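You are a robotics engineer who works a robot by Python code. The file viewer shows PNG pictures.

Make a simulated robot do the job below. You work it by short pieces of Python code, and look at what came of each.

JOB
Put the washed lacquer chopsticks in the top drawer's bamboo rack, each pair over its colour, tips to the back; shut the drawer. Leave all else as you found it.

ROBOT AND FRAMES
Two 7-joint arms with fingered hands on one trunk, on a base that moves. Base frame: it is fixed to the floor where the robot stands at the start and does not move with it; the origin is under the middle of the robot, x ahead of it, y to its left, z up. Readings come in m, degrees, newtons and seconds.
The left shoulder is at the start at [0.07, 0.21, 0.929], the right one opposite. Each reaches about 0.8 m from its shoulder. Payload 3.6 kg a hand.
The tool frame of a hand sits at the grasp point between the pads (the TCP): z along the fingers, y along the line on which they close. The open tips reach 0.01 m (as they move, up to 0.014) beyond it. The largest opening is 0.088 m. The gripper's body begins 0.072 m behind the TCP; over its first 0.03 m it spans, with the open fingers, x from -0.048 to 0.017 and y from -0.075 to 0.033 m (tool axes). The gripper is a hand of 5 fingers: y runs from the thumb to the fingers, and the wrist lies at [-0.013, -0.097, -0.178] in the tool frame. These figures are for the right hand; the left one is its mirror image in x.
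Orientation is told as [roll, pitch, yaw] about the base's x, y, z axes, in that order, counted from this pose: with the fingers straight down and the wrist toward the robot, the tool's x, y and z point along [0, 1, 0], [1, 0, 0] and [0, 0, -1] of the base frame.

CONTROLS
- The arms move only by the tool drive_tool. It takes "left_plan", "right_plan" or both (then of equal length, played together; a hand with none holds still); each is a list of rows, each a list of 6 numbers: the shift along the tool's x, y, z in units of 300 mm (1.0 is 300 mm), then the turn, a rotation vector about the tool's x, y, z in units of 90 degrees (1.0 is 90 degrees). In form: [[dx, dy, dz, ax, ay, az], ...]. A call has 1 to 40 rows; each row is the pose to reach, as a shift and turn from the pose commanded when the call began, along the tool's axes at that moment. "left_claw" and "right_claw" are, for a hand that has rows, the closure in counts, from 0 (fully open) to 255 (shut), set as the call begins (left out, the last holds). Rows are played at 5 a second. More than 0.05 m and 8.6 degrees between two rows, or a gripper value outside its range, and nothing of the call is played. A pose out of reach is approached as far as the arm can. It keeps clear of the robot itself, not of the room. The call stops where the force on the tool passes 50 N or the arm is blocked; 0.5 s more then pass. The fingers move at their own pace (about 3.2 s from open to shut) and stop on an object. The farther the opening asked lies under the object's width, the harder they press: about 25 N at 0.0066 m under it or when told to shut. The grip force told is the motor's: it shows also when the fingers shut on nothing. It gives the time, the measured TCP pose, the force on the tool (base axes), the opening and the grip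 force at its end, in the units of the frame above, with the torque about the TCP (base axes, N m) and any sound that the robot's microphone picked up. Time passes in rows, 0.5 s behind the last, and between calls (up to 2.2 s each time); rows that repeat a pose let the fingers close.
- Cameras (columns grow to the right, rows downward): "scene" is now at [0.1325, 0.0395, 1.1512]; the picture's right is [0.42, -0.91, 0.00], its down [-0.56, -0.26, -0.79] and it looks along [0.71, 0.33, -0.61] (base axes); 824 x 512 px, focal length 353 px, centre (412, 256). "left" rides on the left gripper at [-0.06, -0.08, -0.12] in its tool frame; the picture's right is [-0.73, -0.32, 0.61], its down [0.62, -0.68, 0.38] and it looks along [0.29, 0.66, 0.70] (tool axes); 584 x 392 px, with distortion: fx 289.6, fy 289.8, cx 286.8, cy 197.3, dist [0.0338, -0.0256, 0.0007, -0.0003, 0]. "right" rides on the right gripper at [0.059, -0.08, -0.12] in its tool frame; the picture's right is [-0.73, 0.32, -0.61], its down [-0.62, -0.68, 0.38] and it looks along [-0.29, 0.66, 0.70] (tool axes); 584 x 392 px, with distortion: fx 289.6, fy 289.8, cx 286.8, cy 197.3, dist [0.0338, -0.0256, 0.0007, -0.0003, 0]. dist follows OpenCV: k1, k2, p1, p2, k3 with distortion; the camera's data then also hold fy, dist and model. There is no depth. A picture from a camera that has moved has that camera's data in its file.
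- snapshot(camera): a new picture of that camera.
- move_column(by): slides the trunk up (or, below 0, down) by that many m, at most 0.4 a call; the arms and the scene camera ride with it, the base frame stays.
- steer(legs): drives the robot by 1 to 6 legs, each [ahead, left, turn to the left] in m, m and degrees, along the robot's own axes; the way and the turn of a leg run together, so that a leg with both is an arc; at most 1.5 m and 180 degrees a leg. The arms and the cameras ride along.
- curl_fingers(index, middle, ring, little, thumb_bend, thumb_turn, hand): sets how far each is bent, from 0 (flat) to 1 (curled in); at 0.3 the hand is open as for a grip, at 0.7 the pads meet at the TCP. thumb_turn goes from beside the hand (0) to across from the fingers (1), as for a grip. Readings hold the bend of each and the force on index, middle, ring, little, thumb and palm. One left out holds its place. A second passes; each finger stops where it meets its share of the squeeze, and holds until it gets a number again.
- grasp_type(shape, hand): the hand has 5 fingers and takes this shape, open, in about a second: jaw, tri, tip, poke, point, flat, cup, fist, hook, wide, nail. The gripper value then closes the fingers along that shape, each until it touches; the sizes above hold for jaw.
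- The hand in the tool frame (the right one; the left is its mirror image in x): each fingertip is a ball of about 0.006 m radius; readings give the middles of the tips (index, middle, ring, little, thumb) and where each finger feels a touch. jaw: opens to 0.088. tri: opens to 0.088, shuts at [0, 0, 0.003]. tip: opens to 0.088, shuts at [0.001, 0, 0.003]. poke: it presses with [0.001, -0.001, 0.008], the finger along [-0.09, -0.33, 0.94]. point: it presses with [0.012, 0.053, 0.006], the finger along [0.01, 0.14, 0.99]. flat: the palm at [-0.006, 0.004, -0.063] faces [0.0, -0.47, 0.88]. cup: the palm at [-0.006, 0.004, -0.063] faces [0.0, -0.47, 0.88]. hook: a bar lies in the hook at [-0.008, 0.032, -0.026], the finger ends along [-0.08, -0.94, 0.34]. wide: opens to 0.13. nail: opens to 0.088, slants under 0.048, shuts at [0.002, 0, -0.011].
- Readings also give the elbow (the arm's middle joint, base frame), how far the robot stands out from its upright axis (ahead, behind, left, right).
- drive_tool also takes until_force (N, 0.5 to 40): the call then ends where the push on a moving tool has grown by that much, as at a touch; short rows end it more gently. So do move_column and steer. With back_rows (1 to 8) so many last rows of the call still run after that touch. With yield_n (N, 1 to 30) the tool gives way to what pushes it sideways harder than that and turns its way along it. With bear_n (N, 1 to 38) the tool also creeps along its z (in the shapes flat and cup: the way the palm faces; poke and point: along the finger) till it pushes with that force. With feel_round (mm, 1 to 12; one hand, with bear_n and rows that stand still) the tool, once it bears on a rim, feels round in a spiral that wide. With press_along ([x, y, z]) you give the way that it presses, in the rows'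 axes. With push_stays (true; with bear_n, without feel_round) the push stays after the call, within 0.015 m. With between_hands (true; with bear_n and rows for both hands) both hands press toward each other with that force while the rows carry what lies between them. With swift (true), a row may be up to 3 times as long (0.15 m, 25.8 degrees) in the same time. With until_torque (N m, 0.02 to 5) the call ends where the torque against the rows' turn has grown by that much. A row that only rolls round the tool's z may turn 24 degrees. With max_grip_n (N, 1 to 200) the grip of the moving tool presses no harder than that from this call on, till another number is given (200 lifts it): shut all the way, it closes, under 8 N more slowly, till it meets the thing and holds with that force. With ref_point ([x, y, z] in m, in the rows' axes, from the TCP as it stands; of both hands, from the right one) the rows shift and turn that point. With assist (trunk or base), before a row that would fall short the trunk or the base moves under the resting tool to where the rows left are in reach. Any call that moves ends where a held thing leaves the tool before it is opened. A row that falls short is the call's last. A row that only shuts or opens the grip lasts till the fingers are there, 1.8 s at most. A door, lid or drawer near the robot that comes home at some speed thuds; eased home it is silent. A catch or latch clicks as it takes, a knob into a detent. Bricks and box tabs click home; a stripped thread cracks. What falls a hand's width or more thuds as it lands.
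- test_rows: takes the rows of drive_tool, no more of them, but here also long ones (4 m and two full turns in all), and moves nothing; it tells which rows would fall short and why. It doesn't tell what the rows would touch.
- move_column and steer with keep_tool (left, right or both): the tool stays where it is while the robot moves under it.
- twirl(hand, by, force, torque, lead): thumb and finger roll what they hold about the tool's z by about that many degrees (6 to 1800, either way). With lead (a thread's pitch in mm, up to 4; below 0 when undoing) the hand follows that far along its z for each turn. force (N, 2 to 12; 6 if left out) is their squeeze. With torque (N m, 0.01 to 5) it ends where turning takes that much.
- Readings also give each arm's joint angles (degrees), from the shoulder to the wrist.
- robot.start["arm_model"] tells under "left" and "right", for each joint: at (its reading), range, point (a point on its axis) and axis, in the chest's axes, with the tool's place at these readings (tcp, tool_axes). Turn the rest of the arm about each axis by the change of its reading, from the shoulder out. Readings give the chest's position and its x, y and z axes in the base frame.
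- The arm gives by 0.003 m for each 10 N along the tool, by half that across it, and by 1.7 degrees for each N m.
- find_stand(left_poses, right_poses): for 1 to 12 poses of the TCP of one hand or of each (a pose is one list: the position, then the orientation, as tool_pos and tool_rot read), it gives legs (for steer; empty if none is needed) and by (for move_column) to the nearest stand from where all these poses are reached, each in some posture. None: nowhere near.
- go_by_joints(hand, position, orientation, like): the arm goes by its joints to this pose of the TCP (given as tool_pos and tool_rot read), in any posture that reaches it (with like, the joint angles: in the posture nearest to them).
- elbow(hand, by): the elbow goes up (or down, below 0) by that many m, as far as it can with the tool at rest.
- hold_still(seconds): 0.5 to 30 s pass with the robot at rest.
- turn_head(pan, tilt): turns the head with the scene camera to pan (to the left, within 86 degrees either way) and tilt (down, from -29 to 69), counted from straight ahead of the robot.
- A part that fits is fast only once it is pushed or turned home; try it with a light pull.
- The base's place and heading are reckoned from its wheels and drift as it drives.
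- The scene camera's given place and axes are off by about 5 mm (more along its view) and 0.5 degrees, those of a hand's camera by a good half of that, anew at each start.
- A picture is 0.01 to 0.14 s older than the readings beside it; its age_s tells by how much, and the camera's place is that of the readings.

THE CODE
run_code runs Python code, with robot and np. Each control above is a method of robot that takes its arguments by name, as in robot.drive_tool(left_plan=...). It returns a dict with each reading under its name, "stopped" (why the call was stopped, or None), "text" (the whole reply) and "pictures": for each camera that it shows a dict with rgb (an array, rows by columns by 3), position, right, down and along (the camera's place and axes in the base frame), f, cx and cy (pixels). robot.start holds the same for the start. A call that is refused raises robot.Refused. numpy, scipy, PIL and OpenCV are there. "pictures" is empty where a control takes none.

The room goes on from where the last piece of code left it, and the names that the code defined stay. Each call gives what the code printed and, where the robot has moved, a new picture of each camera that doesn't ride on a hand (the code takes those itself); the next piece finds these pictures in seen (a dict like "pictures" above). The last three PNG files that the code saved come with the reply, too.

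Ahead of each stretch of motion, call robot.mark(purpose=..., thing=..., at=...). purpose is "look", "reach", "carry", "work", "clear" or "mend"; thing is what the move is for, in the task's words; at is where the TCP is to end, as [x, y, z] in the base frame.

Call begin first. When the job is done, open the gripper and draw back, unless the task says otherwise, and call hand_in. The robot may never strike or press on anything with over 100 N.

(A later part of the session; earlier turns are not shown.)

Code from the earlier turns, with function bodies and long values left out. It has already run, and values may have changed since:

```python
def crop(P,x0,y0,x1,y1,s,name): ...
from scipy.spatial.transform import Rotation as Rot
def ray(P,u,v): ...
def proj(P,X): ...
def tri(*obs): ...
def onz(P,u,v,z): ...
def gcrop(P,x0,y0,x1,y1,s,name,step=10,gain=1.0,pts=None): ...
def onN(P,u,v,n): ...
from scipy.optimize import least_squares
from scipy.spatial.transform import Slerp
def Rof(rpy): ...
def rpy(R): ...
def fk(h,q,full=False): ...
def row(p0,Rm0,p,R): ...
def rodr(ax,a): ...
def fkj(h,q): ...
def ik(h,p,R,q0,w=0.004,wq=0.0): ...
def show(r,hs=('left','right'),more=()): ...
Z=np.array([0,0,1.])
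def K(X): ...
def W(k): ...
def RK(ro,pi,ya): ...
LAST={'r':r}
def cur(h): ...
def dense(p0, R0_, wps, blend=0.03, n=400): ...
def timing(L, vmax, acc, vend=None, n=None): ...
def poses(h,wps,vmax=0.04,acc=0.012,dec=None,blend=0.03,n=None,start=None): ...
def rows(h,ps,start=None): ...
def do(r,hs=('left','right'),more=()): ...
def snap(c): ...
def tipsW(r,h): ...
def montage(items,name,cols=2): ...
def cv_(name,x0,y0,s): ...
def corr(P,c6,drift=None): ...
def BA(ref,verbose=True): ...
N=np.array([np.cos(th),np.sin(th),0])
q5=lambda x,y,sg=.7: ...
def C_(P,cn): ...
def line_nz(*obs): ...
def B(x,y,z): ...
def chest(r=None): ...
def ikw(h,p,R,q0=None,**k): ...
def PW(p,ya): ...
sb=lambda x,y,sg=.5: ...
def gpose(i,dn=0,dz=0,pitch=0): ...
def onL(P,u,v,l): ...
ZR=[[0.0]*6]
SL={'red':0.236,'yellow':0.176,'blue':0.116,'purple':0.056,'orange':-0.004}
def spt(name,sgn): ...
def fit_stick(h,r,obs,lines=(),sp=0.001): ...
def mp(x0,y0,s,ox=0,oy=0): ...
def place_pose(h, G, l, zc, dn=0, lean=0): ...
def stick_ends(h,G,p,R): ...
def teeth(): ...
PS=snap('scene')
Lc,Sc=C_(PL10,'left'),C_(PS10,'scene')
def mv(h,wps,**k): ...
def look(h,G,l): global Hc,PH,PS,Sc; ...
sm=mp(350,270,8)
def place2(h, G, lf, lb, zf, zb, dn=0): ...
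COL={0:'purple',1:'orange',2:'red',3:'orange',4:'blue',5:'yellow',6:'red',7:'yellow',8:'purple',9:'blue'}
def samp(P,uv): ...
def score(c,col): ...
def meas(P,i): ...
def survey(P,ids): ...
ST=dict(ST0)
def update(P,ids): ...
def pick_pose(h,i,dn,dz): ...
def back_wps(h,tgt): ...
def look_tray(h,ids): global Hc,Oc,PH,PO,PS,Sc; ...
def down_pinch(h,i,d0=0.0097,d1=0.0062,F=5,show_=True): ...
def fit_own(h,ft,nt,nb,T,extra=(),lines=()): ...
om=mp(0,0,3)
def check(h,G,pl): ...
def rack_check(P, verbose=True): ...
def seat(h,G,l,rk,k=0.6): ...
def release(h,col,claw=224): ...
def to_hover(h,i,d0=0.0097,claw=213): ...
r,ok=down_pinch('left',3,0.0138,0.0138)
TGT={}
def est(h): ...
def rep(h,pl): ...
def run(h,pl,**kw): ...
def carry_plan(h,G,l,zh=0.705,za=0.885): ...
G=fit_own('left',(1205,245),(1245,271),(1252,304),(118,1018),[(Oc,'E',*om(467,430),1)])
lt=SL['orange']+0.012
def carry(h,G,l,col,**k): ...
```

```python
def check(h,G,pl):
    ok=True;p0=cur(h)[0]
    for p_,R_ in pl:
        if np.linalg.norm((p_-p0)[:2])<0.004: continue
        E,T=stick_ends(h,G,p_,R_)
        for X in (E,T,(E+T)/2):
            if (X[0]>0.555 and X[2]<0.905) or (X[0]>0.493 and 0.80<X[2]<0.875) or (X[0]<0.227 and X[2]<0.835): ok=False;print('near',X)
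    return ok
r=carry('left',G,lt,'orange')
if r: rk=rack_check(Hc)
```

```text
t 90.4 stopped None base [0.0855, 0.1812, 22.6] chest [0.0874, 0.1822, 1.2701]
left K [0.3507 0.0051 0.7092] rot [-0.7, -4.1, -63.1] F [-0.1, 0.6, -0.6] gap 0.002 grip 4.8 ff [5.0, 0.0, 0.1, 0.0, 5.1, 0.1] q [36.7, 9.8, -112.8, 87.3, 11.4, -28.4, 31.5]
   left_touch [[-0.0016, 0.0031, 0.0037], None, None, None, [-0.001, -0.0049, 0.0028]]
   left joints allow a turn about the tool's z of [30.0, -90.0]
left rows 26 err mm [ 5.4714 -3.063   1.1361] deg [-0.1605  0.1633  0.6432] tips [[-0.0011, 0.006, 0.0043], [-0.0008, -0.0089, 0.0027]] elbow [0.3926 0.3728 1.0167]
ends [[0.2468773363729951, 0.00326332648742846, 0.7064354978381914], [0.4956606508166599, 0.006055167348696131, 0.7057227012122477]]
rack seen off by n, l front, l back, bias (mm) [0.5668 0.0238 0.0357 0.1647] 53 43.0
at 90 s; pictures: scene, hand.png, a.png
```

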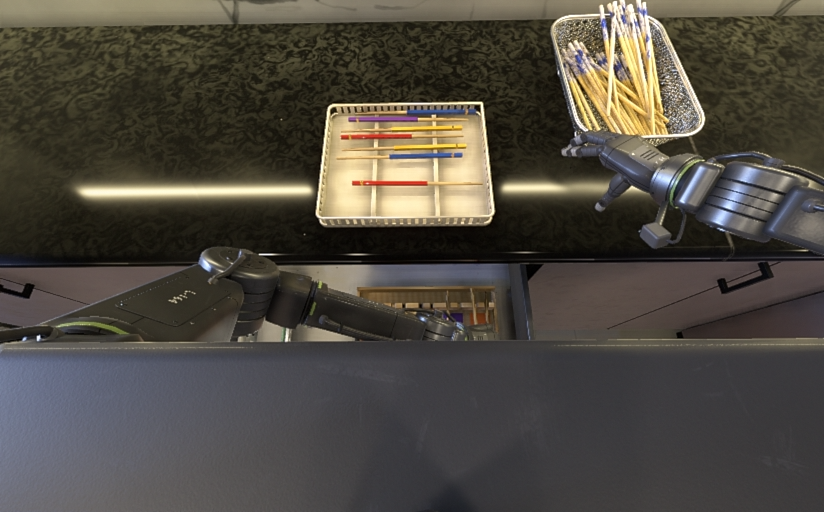

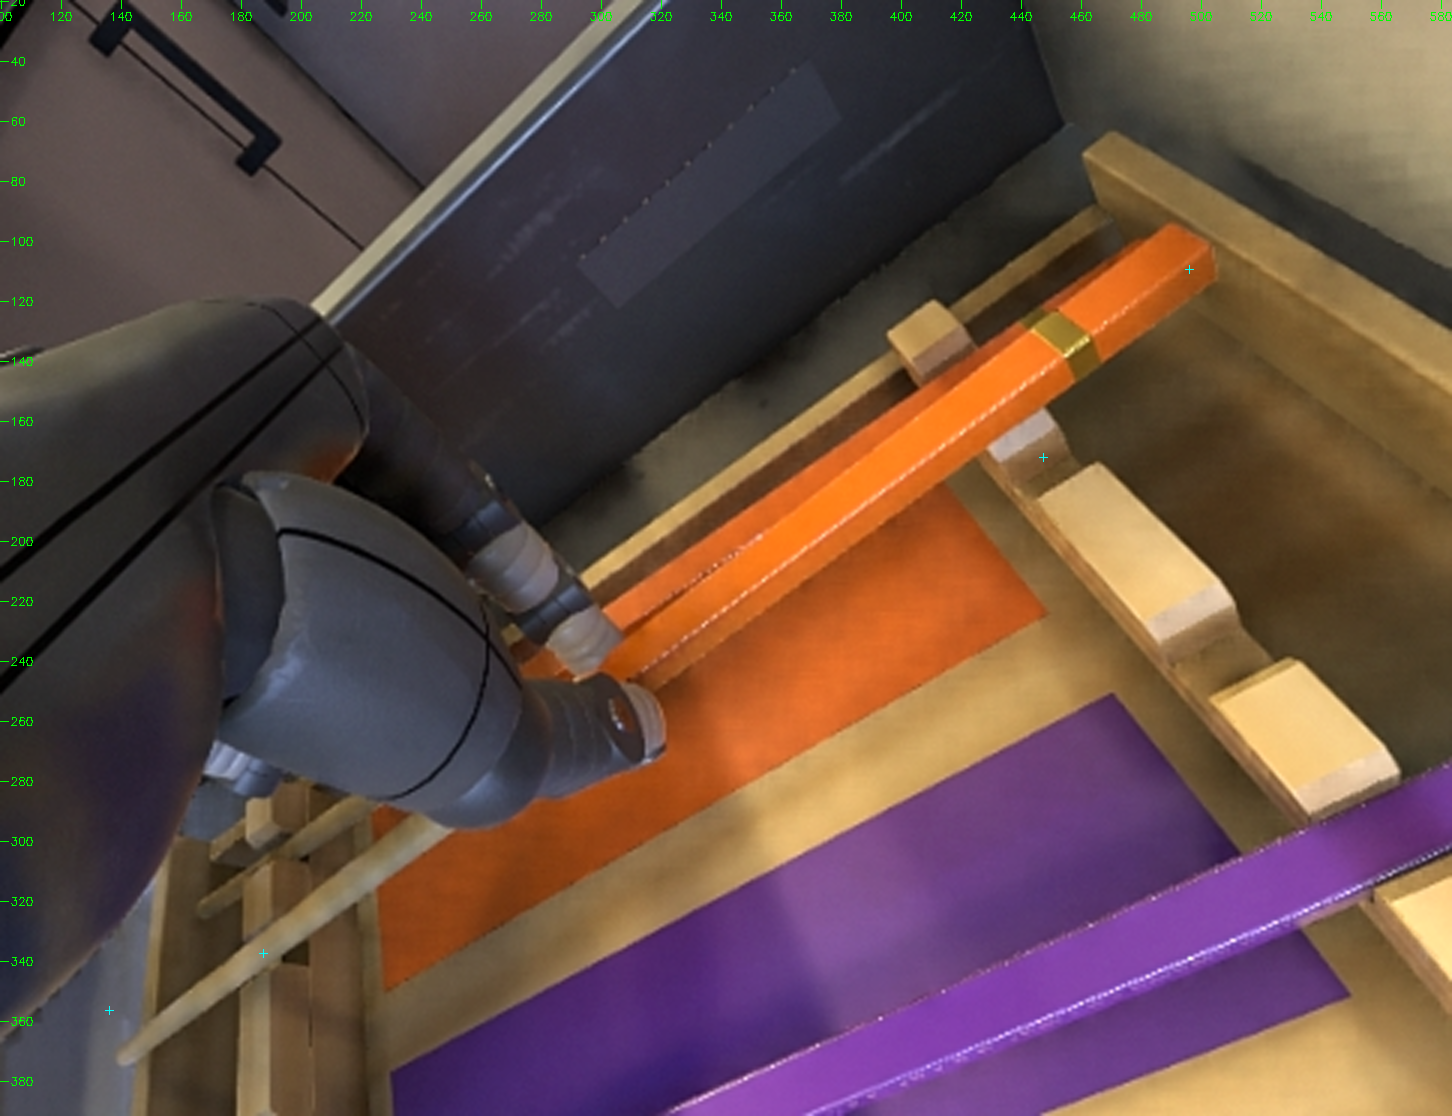

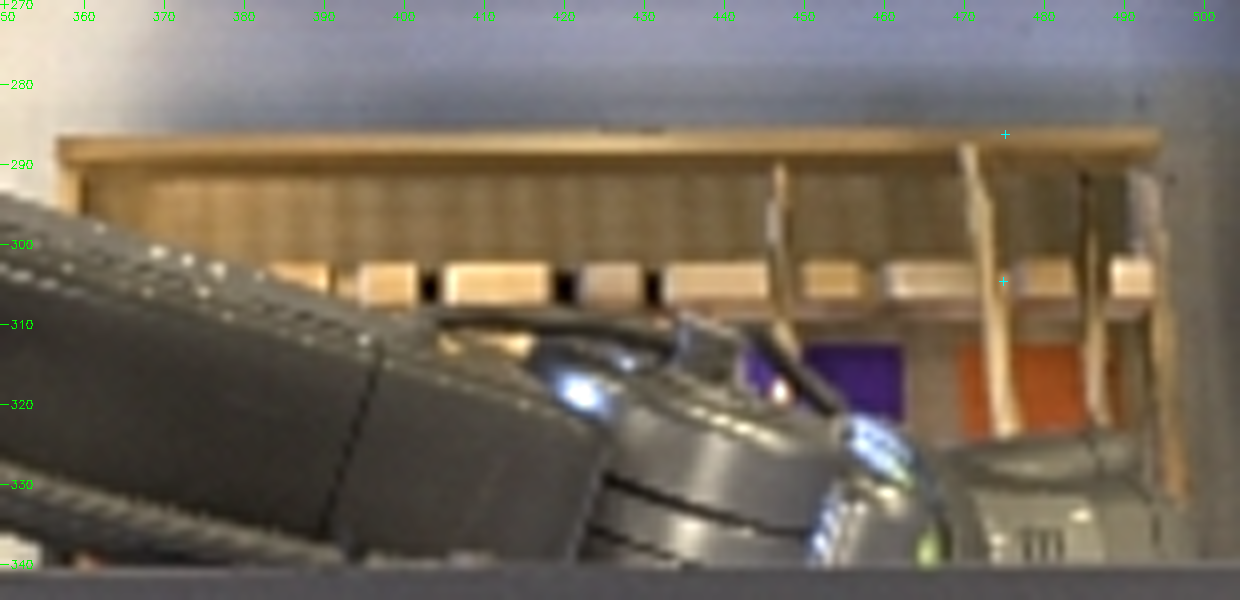

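```python
G=fit_own('left',(1172,221),(1213,246),(1219,281),(120,1061),lines=[(Sc,*sm(970,160),.001),(Sc,*sm(1002,400),.0007)])
def seat(h,G,l,rk,k=0.6):
    lf,lb,dn=l+rk[1]*0.8,l+rk[2]*k,rk[0]*0.8
    wps=[place2(h,G,lf,lb,0.700,0.7025,dn),place2(h,G,lf,lb,0.6895,0.697,dn),place2(h,G,lf,lb,0.687,0.688,dn)]
    return run(h,poses(h,wps,vmax=0.007,acc=0.005,dec=0.002,blend=0.002),until_force=3)
r=seat('left',G,lt,rk);look('left',G,lt)
```

```text
E [-106.3288   -3.6449    4.6218] T [142.4603  -1.5774   3.5524] rot [1.1058 0.2509 0.4737] res [-0.6  0.3  0.4  0.2 -0.  -0.6 -0.3 -0.8  0.7  0.3  1.3 -0.7  0.1]
ends (array([0.2444, 0.0005, 0.7056]), array([0.4926, 0.017 , 0.7038]))
t 92.8 stopped stopped in row 9 (left hand): the force on the tool changed by as much as was asked; the commanded pose now lies on the row's line, as far along as the tool got base [0.0855, 0.1812, 22.6] chest [0.0875, 0.1821, 1.2702]
left K [0.3461 0.0051 0.6953] rot [1.0, -1.0, -67.1] F [0.1, 0.8, 0.2] gap 0.0017 grip 5.1 ff [4.8, 0.0, 0.0, 0.1, 5.0, 0.0] q [38.7, 5.9, -117.1, 83.7, 14.1, -28.7, 30.1]
   left_touch [[-0.0013, 0.0028, 0.0038], None, None, None, [0.0001, -0.0046, 0.0027]]
   left joints allow a turn about the tool's z of [20.0, -90.0]
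   stopped in row 9 (left hand) the force on the tool changed by as much as was asked; the commanded pose now lies on the row's line, as far along as the tool got
left rows 9 err mm [-2.0761  0.2341  3.6811] deg [ 0.1137 -0.9424 -0.1536] tips [[-0.0014, 0.0073, 0.0041], [0.0006, -0.0073, 0.0019]] elbow [0.4044 0.3543 1.0196]
ends [[0.23988001973919468, 0.008048848190833367, 0.6887606202244363], [0.4886194958004877, 0.007378517711789386, 0.6942070599608458]]
at 93 s; pictures: scene, hand.png, a.png
```

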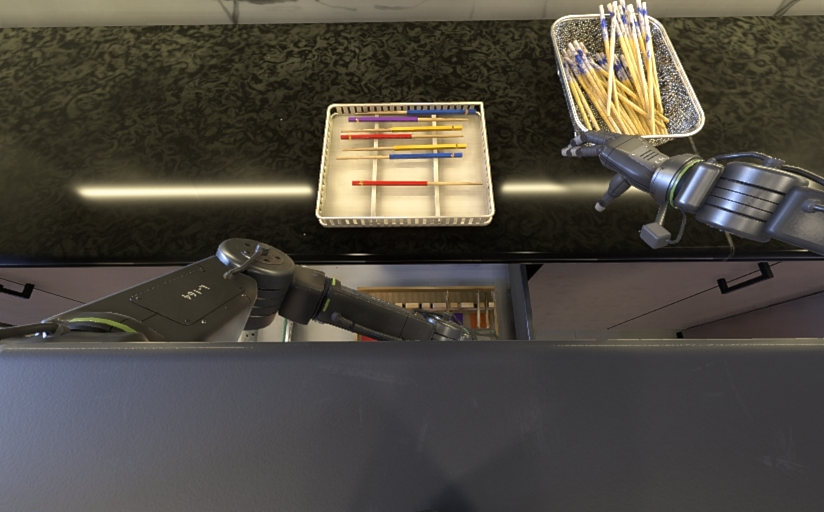

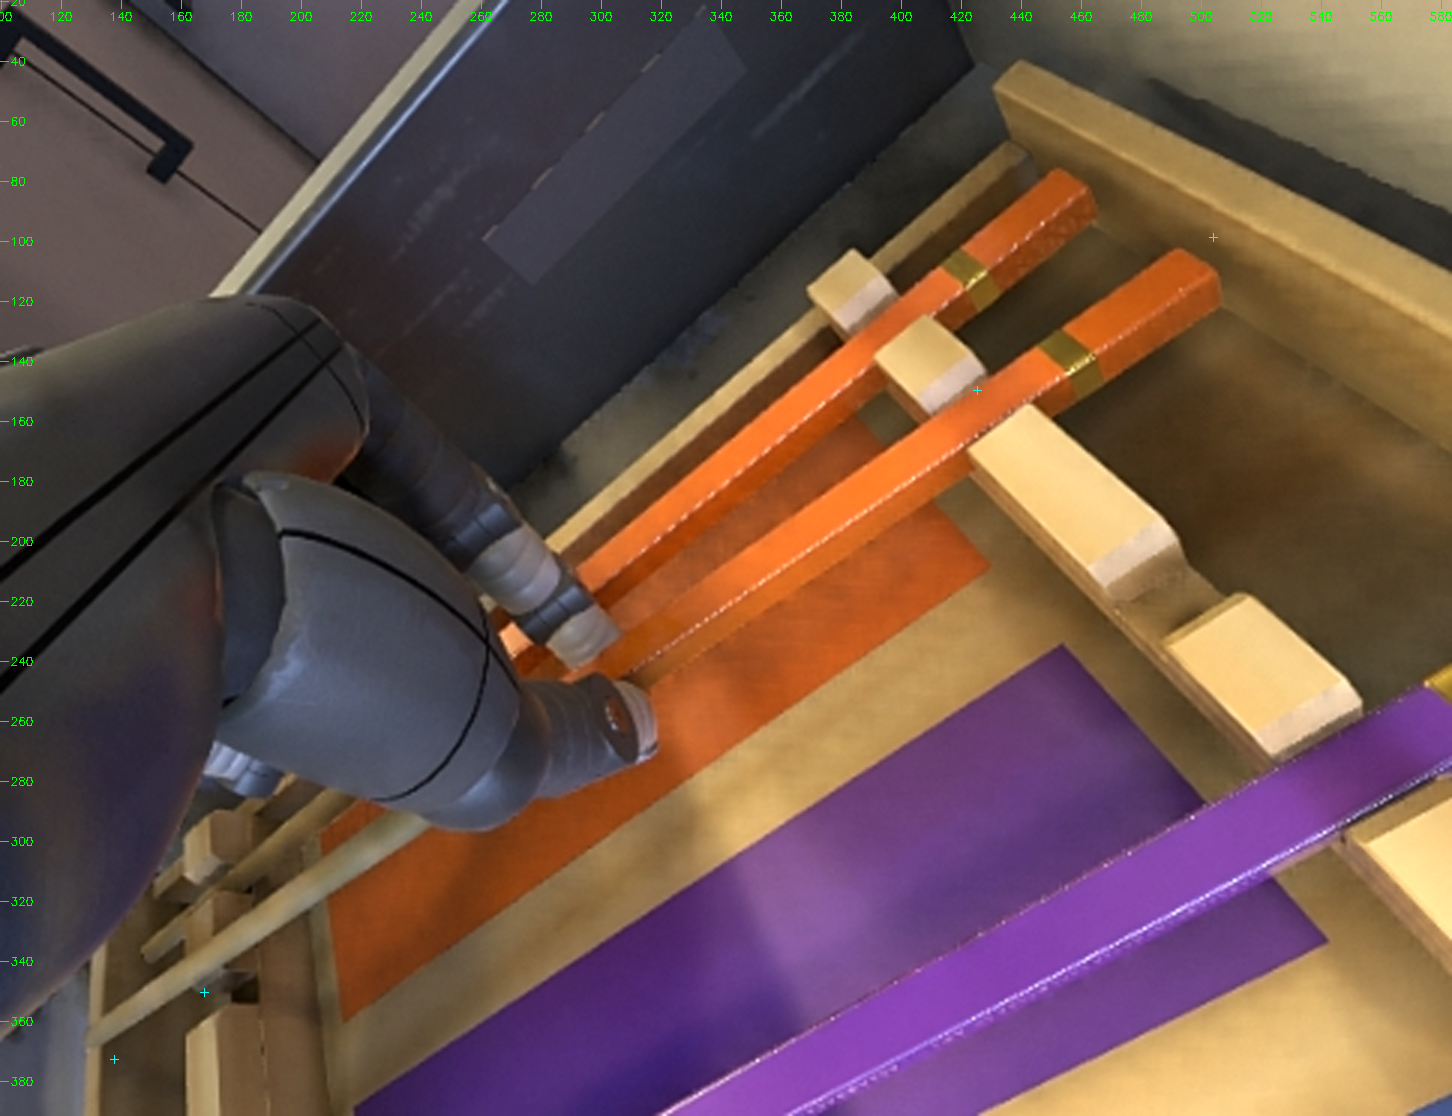

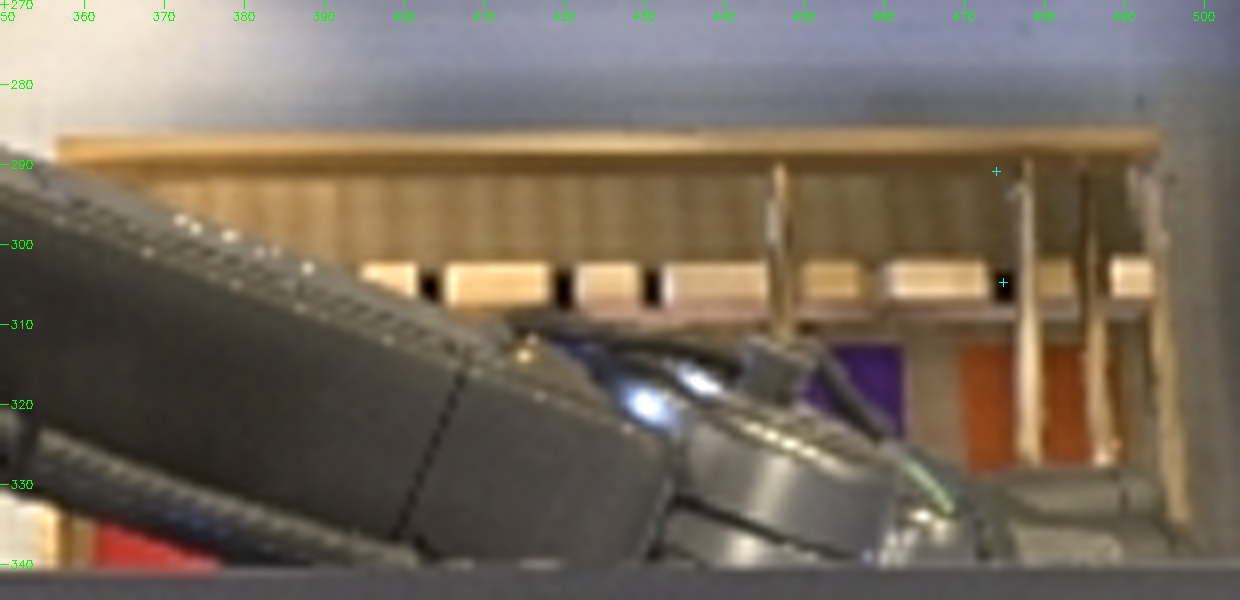

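```python
rk=rack_check(Hc)
G=fit_own('left',(1181,246),(1219,270),(1224,306),(92,1040),lines=[(Sc,*sm(1027,170),.001),(Sc,*sm(1028,400),.0007)])
def seat2(h,G,l,rk):
    lf,lb,dn=l+rk[1]*0.8,l+rk[2]*0.6,rk[0]*0.8
    E,T=stick_ends(h,G,*cur(h));f=(0.4576-E[0])/(T[0]-E[0]);Bk=E+(T-E)*f;dn0=(E[0]+T[0])/2-0.3658;dn=np.clip(dn0,dn-0.001,dn+0.001)
    wps=[place2(h,G,lf,(lb+Bk[1])/2,0.6885,0.6995,dn),place2(h,G,lf,lb,0.6885,0.698,dn),place2(h,G,lf,lb,0.687,0.688,dn)]
    return run(h,poses(h,wps,vmax=0.006,acc=0.004,dec=0.003,blend=0.001),until_force=3)
r=seat2('left',G,lt,rk);look('left',G,lt)
```

```text
rack seen off by n, l front, l back, bias (mm) [1.6001 0.7858 0.9311 0.1291] 53 45.0
E [-102.6009   -5.8167    6.8513] T [145.8905   4.6134   0.1661] rot [2.7252 1.597  2.3658] res [-1.3 -0.6  0.5  0.6  0.5 -0.1 -0.5 -1.3  1.8  0.2  1.5 -1.2  0.2]
ends (array([0.2436, 0.0102, 0.6866]), array([0.492 , 0.0013, 0.6978]))
t 94.6 stopped None base [0.0855, 0.1812, 22.6] chest [0.0874, 0.1823, 1.2702]
left K [0.3449 0.0055 0.6916] rot [-1.7, -2.6, -65.0] F [0.0, 1.2, 0.6] gap 0.0017 grip 4.9 ff [4.4, 0.1, 0.0, 0.0, 5.5, 0.0] q [37.7, 6.9, -116.1, 82.3, 14.8, -25.2, 30.9]
   left_touch [[-0.0016, 0.003, 0.0035], None, None, None, [-0.0009, -0.0043, 0.0032]]
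   left joints allow a turn about the tool's z of [20.0, -90.0]
left rows 7 err mm [-1.4169 -1.3104  0.0614] deg [0.0892 0.3617 0.0147] tips [[-0.002, 0.008, 0.0033], [-0.0007, -0.0091, 0.0032]] elbow [0.3979 0.357  1.0213]
ends [[0.24198550437348215, 0.006811181467128206, 0.6875355447396805], [0.4907854088188951, 0.006779228924300247, 0.6873198435843297]]
at 95 s; pictures: scene, hand.png, a.png
```

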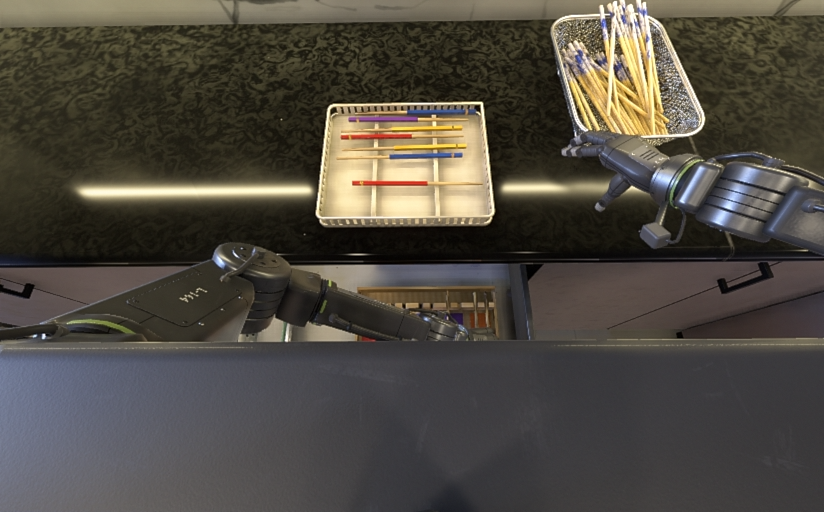

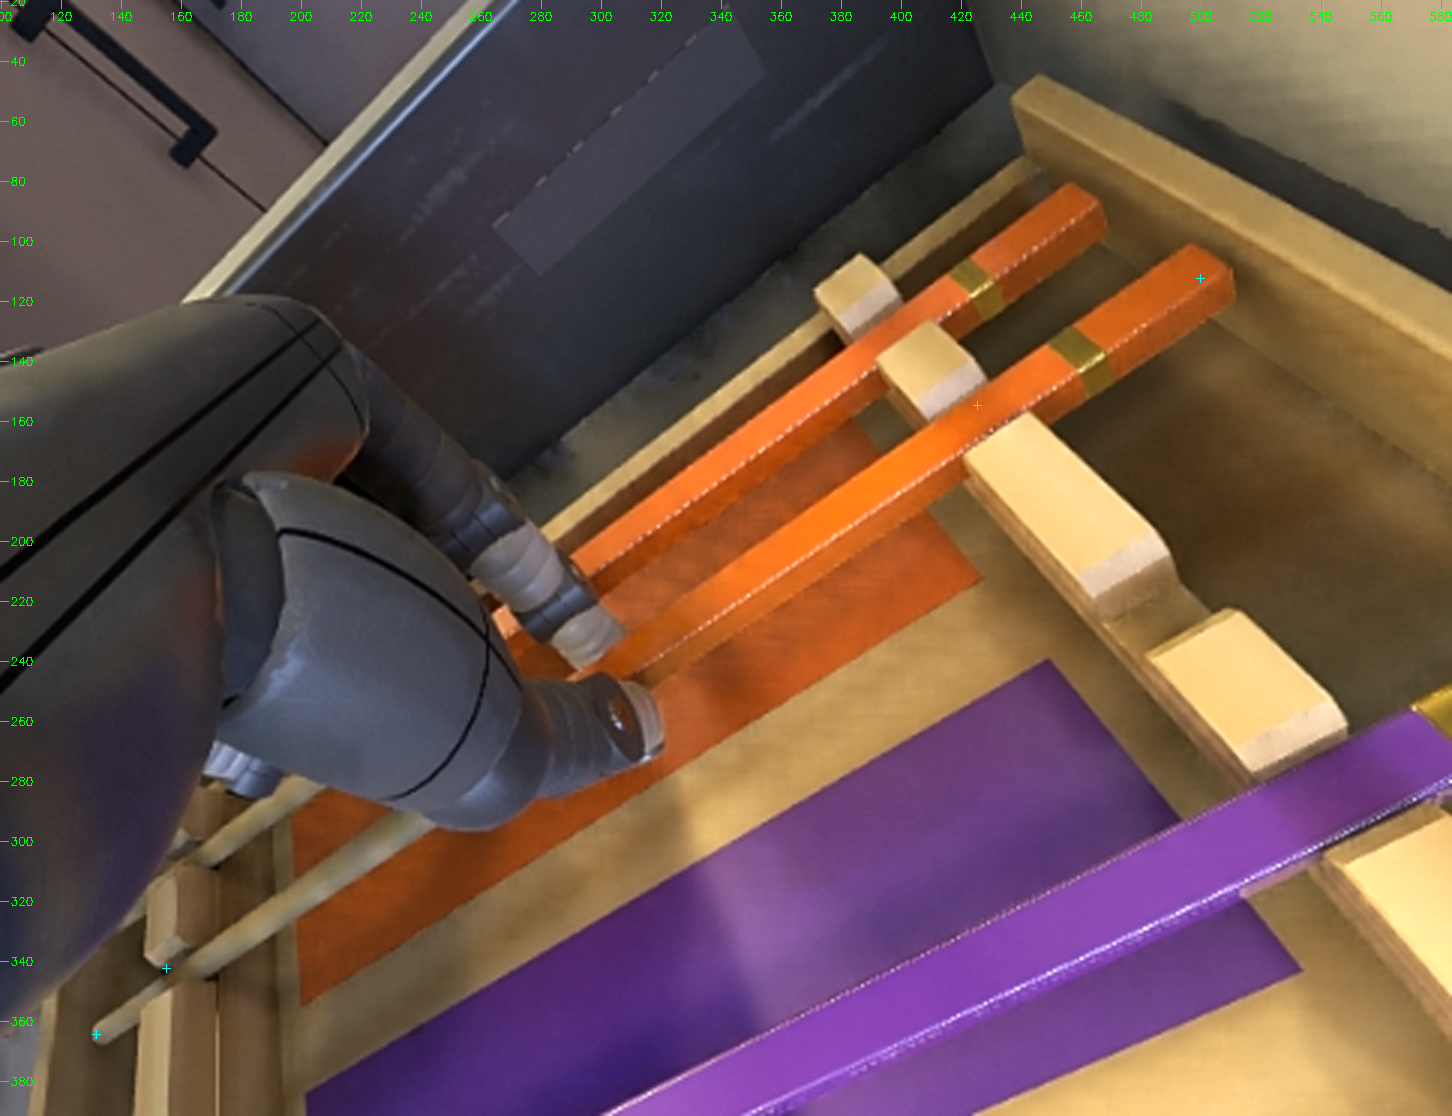

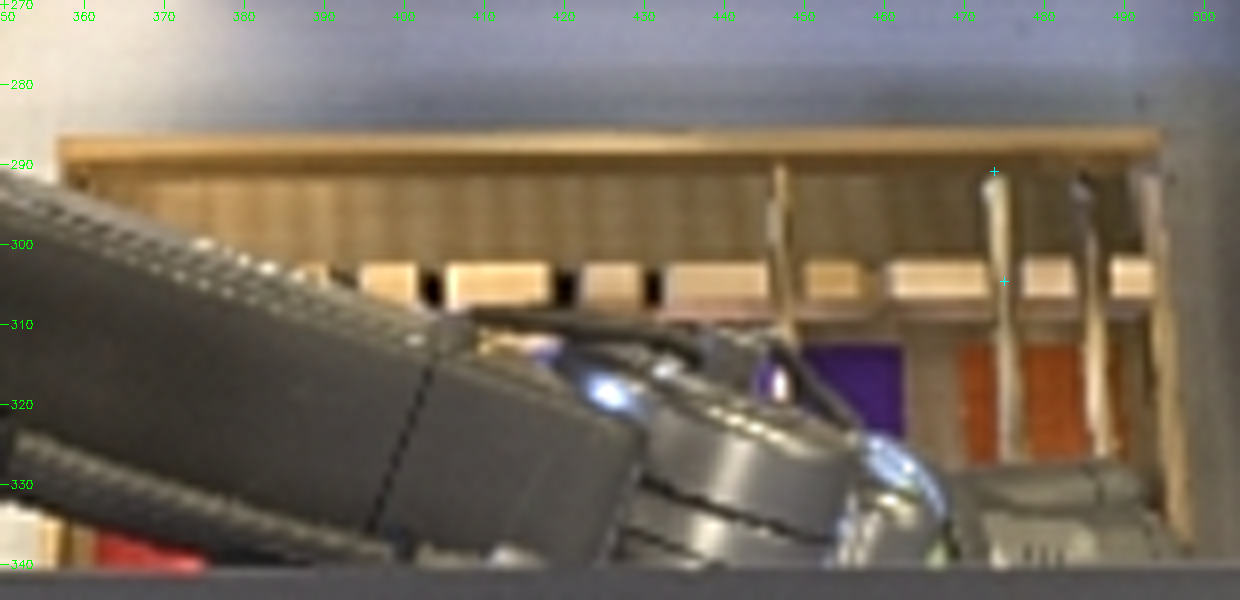

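```python
r,ok=release('left','orange',225)
update(Sc,[2,4,5])
print(ok)
```

```text
t 96.3 stopped None base [0.0855, 0.1812, 22.6] chest [0.0874, 0.1822, 1.2702]
left K [0.3458 0.0052 0.6915] rot [-1.9, -2.6, -65.0] F [0.1, -0.3, 0.1] gap 0.0108 grip 0.1 ff [0.1, 0.0, 0.0, 0.0, 0.0, 0.1] q [37.9, 6.9, -116.2, 82.4, 15.0, -25.1, 30.9]
   left_mean force [-0.04, 0.04, 0.17]
   right_mean force [0.12, 0.07, -0.08]
   left joints allow a turn about the tool's z of [20.0, -90.0]
tips [[-0.0007, 0.0109, 0.0033], [-0.0004, -0.0122, 0.0026]]
2 red [0.6459 0.1555 0.8807] yaw -1.5 moved -0.2 -1.2
4 blue [0.7089 0.1474 0.8807] yaw 1.1 moved -0.2 -0.2
5 yellow [0.7306 0.1384 0.8807] yaw 1.0 moved -0.2 -0.1
True
at 96 s; pictures: scene, rel.png
```

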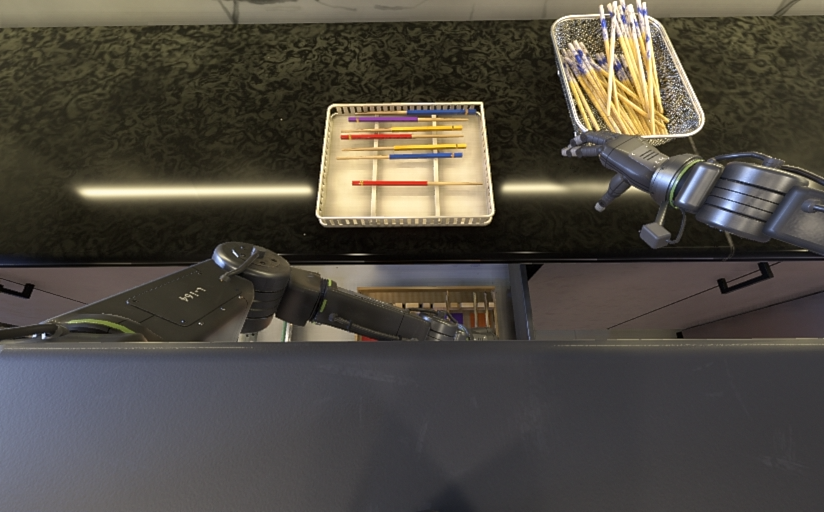

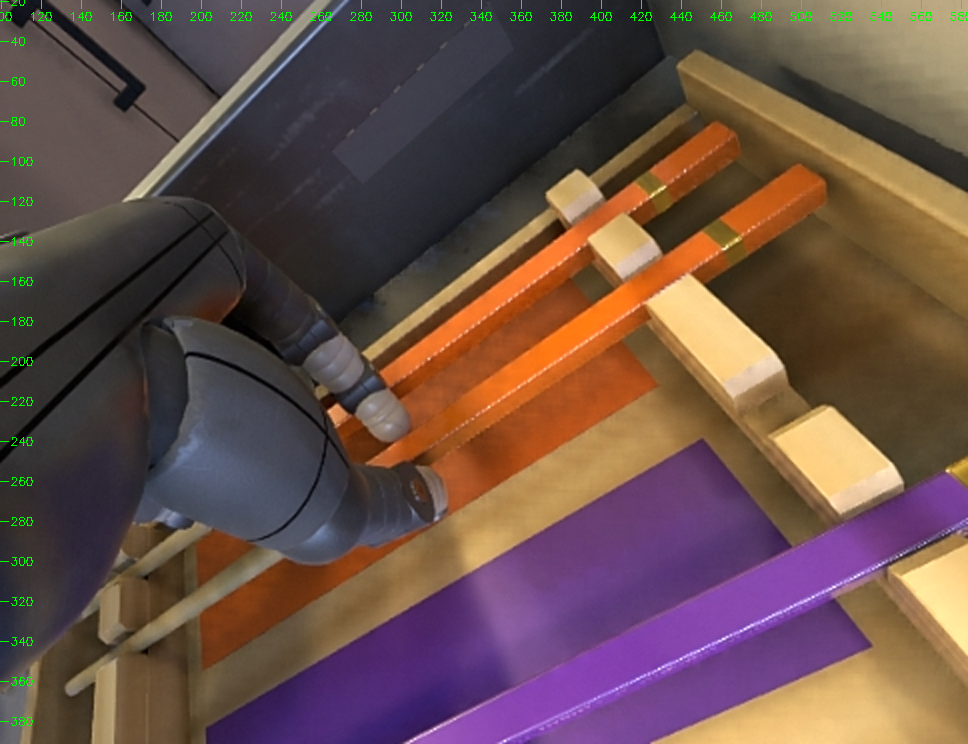

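```python
def to_hover(h,i,d0=0.0097):
    hv=pick_pose(h,i,d0,0.022)
    robot.mark(purpose='reach',thing=COL[i]+' lacquer chopstick',at=list(hv[0]-Z*0.022))
    wps=back_wps(h,(hv[0]+Z*0.016-N*0.01,hv[1]))+[hv]
    return run(h,poses(h,wps,vmax=0.04,acc=0.007,dec=0.005,blend=0.04))
r=to_hover('left',4,0.0108);look_tray('left',[2,4,5])
gcrop(PS,350,270,505,345,8,'a.png',gain=1.5)
```

```text
t 101.1 stopped None base [0.0855, 0.1812, 22.6] chest [0.0899, 0.1828, 1.2703]
left K [0.708  0.1499 0.9058] rot [-0.2, -4.0, 26.3] F [0.2, -0.4, 0.2] gap 0.0108 grip 0.1 ff [0.0, 0.0, 0.0, 0.0, 0.0, 0.1] q [56.1, 18.8, -81.0, 89.8, 18.0, -76.4, 78.9]
   left joints allow a turn about the tool's z of [130.0, -80.0]
left rows 21 err mm [-0.6502  3.27    0.6036] deg [-0.1991 -0.0128  0.0535] tips [[-0.0007, 0.0109, 0.0033], [-0.0004, -0.0122, 0.0026]] elbow [0.4697 0.417  1.1065]
at 101 s; pictures: scene, hand.png, other.png, a.png
```

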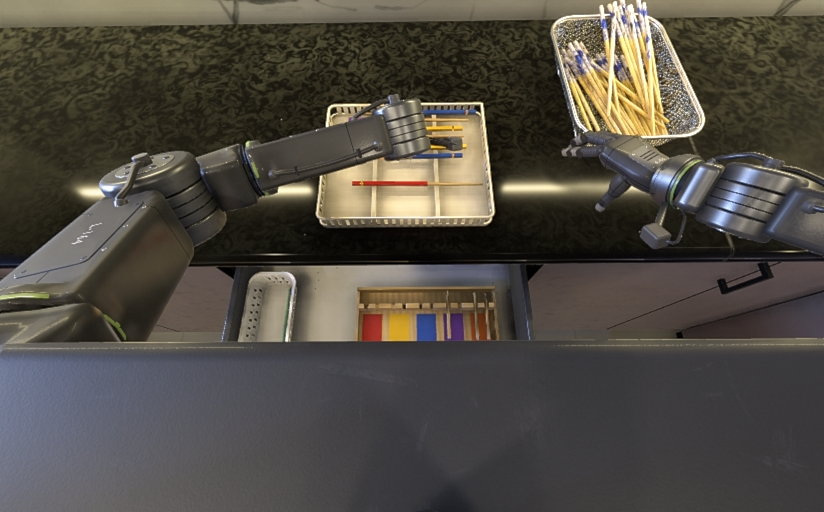

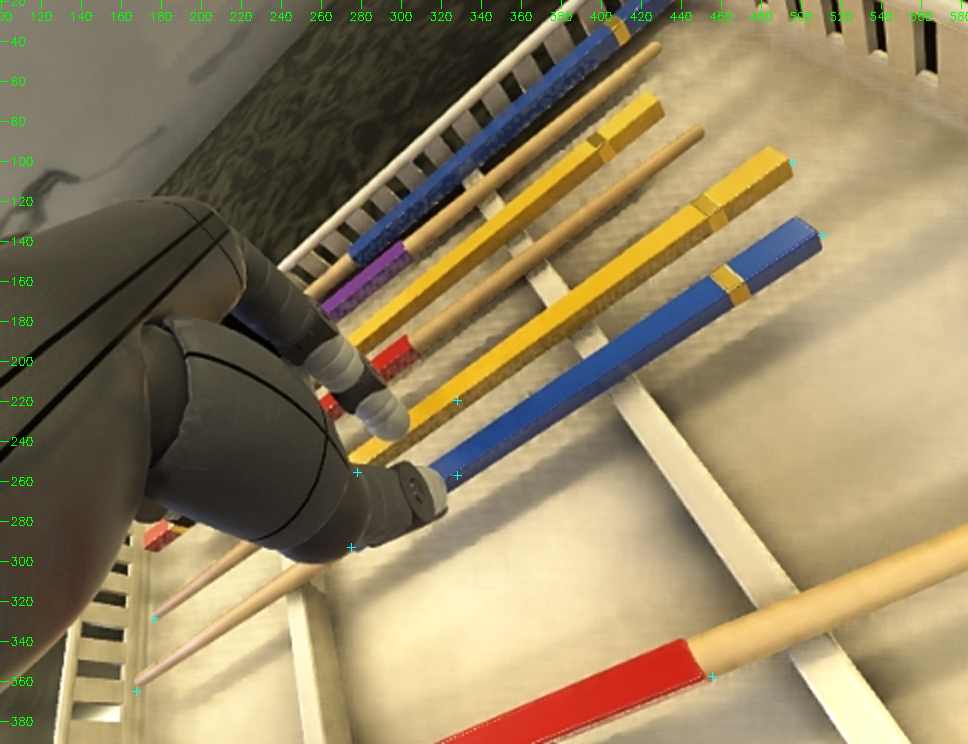

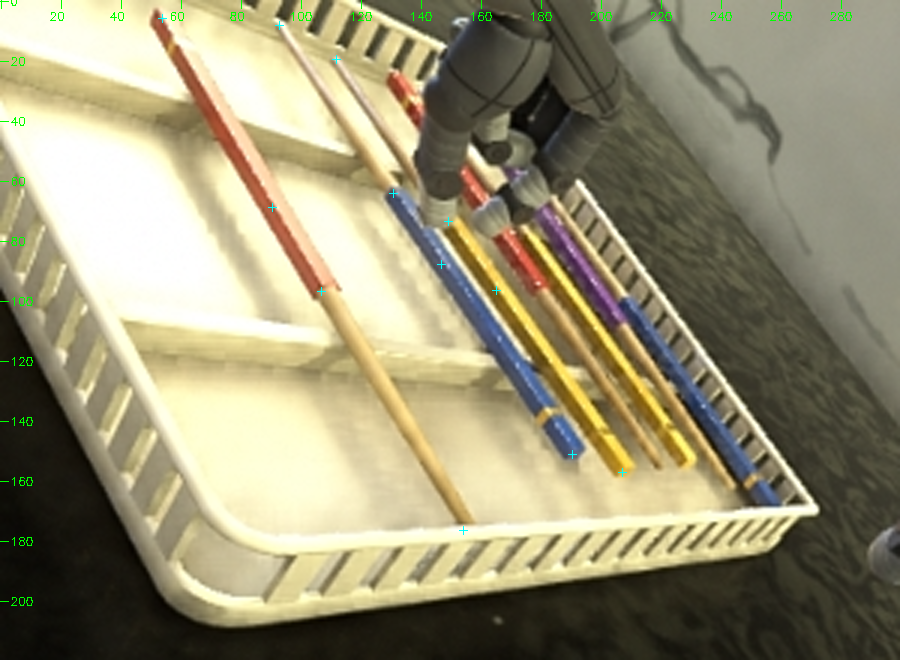

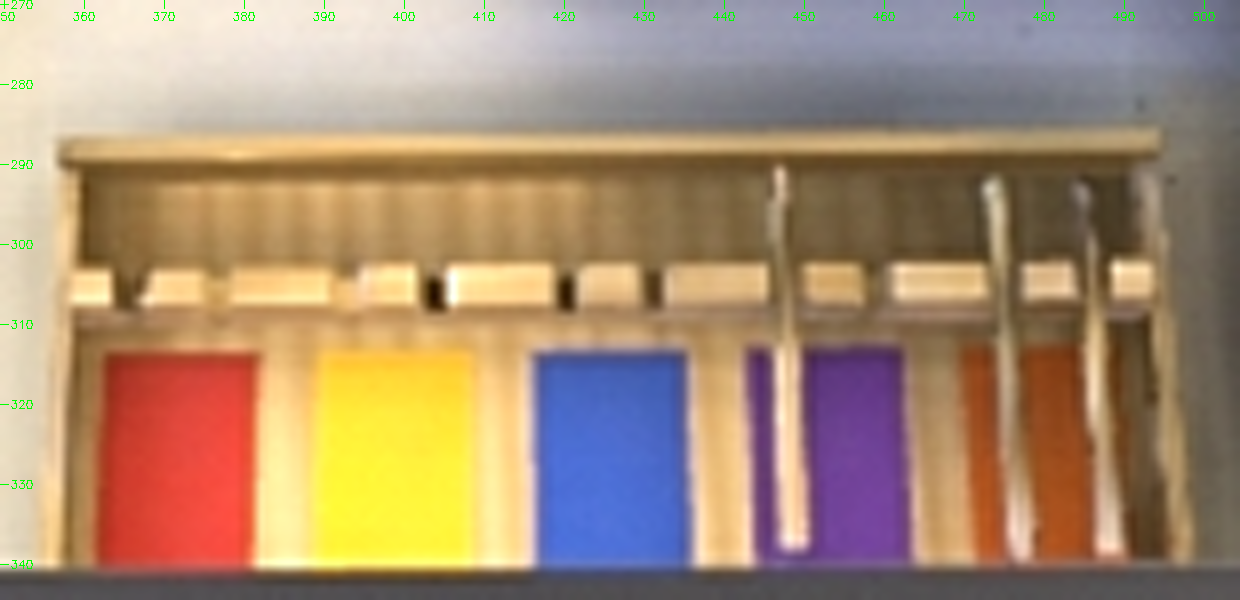

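```python
def spos(i,k): return W(ST[i][0]+(ST[i][1]-ST[i][0])*{'E':0,'M':0.579,'T':1}[k])
def hand_off(h,picks):
    m=mp(100 if h=='left' else 0,20,2)
    f=lambda d:np.r_[np.concatenate([(proj(Hc,spos(i,k)+W(d))[0]-m(x,y))/1.0 for i,k,x,y in picks]),d/0.003]
    s=least_squares(f,np.zeros(3),x_scale=0.001);print('tray seen off by',s.x*1000,s.fun.round(1));return s.x
d=hand_off('left',[(4,'E',811,231),(4,'T',137,684),(5,'E',782,160),(5,'T',154,615),(6,'T',700,129),(6,'M',413,345),(7,'E',655,102),(8,'T',658,46),(8,'M',406,249),(2,'M',696,660)])
gcrop(PO,120,40,200,100,10,'a.png',pts=proj(Oc,tipsW(r,'left')[[0,4]]))
```

```text
tray seen off by [ 2.9046  0.8796 -0.6225] [-0.8  0.6 -0.1 -0.2 -0.5  0.6  0.1 -1.4 -0.7 -1.1  0.  -0.4  0.2  0.4 -0.9 -0.9  0.8  0.   1.5  1.1  1.   0.3 -0.2]
at 101 s; pictures: a.png
```

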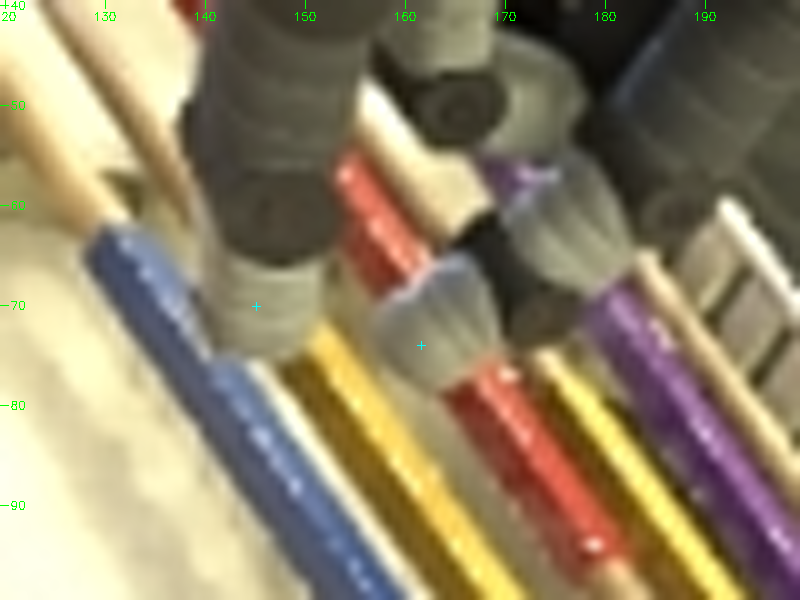

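```python
OFF={'left':np.array([0.002,0.001,-0.0006]),'right':np.array([0.001,0,-0.0004])}
def pick_pose(h,i,dn,dz):
    g,ya=gpose(i);R=RK(0,-4,ya+(2.5 if h=='left' else -2.5));ix=np.array(LAST['r'][h+'_fingertips'][0])*[0,1,1]
    return W(g+OFF[h]+[dn,0,dz])-R@ix,R
def down_pinch(h,i,d0=0.0097,d1=0.0062,F=4):
    wps=[pick_pose(h,i,d0,0.011),pick_pose(h,i,d0,0.0048),pick_pose(h,i,d1,0.0)]
    r=run(h,poses(h,wps,vmax=0.006,acc=0.004,dec=0.003,blend=0.001),until_force=4)
    if r is None or r['stopped']: return r,False
    print('tips',K(tipsW(r,h)[[0,4]]).round(4).tolist())
    r=do(robot.drive_tool(**{h+'_plan':ZR,h+'_claw':255},max_grip_n=F),(h,),(h+'_fingertips',))
    return r,r[h+'_grip_force']>F*0.6
r,ok=down_pinch('left',4,0.0106,0.0083)
look_tray('left',[2,5]);gcrop(PH,100,20,584,392,3,'hand.png',step=20,gain=1.0)
```

```text
t 102.7 stopped None base [0.0855, 0.1812, 22.6] chest [0.0899, 0.1828, 1.2703]
left K [0.7105 0.1466 0.882 ] rot [-0.2, -4.0, 26.3] F [1.2, -0.3, 0.1] gap 0.0108 grip 0.1 ff [0.1, 0.0, 0.0, 0.0, 0.0, 0.0] q [54.2, 17.3, -81.7, 85.8, 15.8, -73.4, 79.4]
   left joints allow a turn about the tool's z of [60.0, -10.0]
left rows 5 err mm [ 2.3664 -1.0522 -0.5964] deg [-0.1991 -0.0128  0.0535] tips [[-0.0007, 0.0109, 0.0033], [-0.0004, -0.0122, 0.0026]] elbow [0.4661 0.411  1.0933]
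tips [[0.7216, 0.1466, 0.8795], [0.6986, 0.1454, 0.8786]]
t 103.9 stopped None base [0.0855, 0.1812, 22.6] chest [0.0899, 0.1827, 1.2703]
left K [0.7104 0.1467 0.8818] rot [-0.2, -4.0, 26.3] F [0.4, 0.3, -0.4] gap 0.0 grip 4.3 ff [5.0, 0.1, 0.1, 0.0, 5.0, 0.0] q [54.2, 17.3, -81.7, 85.8, 15.8, -73.4, 79.4]
   left_mean force [-0.05, 0.13, 0.02]
   left_touch [[-0.0005, 0.0036, 0.004], None, None, None, [-0.0002, -0.0041, 0.0028]]
   right_mean force [0.05, -0.16, 0.22]
   left joints allow a turn about the tool's z of [60.0, -10.0]
left_fingertips [[-0.0013, 0.0074, 0.0046], [0.0071, -0.0028, -0.0442], [0.0213, -0.0055, -0.0499], [0.0306, -0.006, -0.0553], [0.0002, -0.0079, 0.0026]]
at 104 s; pictures: scene, other.png, hand.png
```

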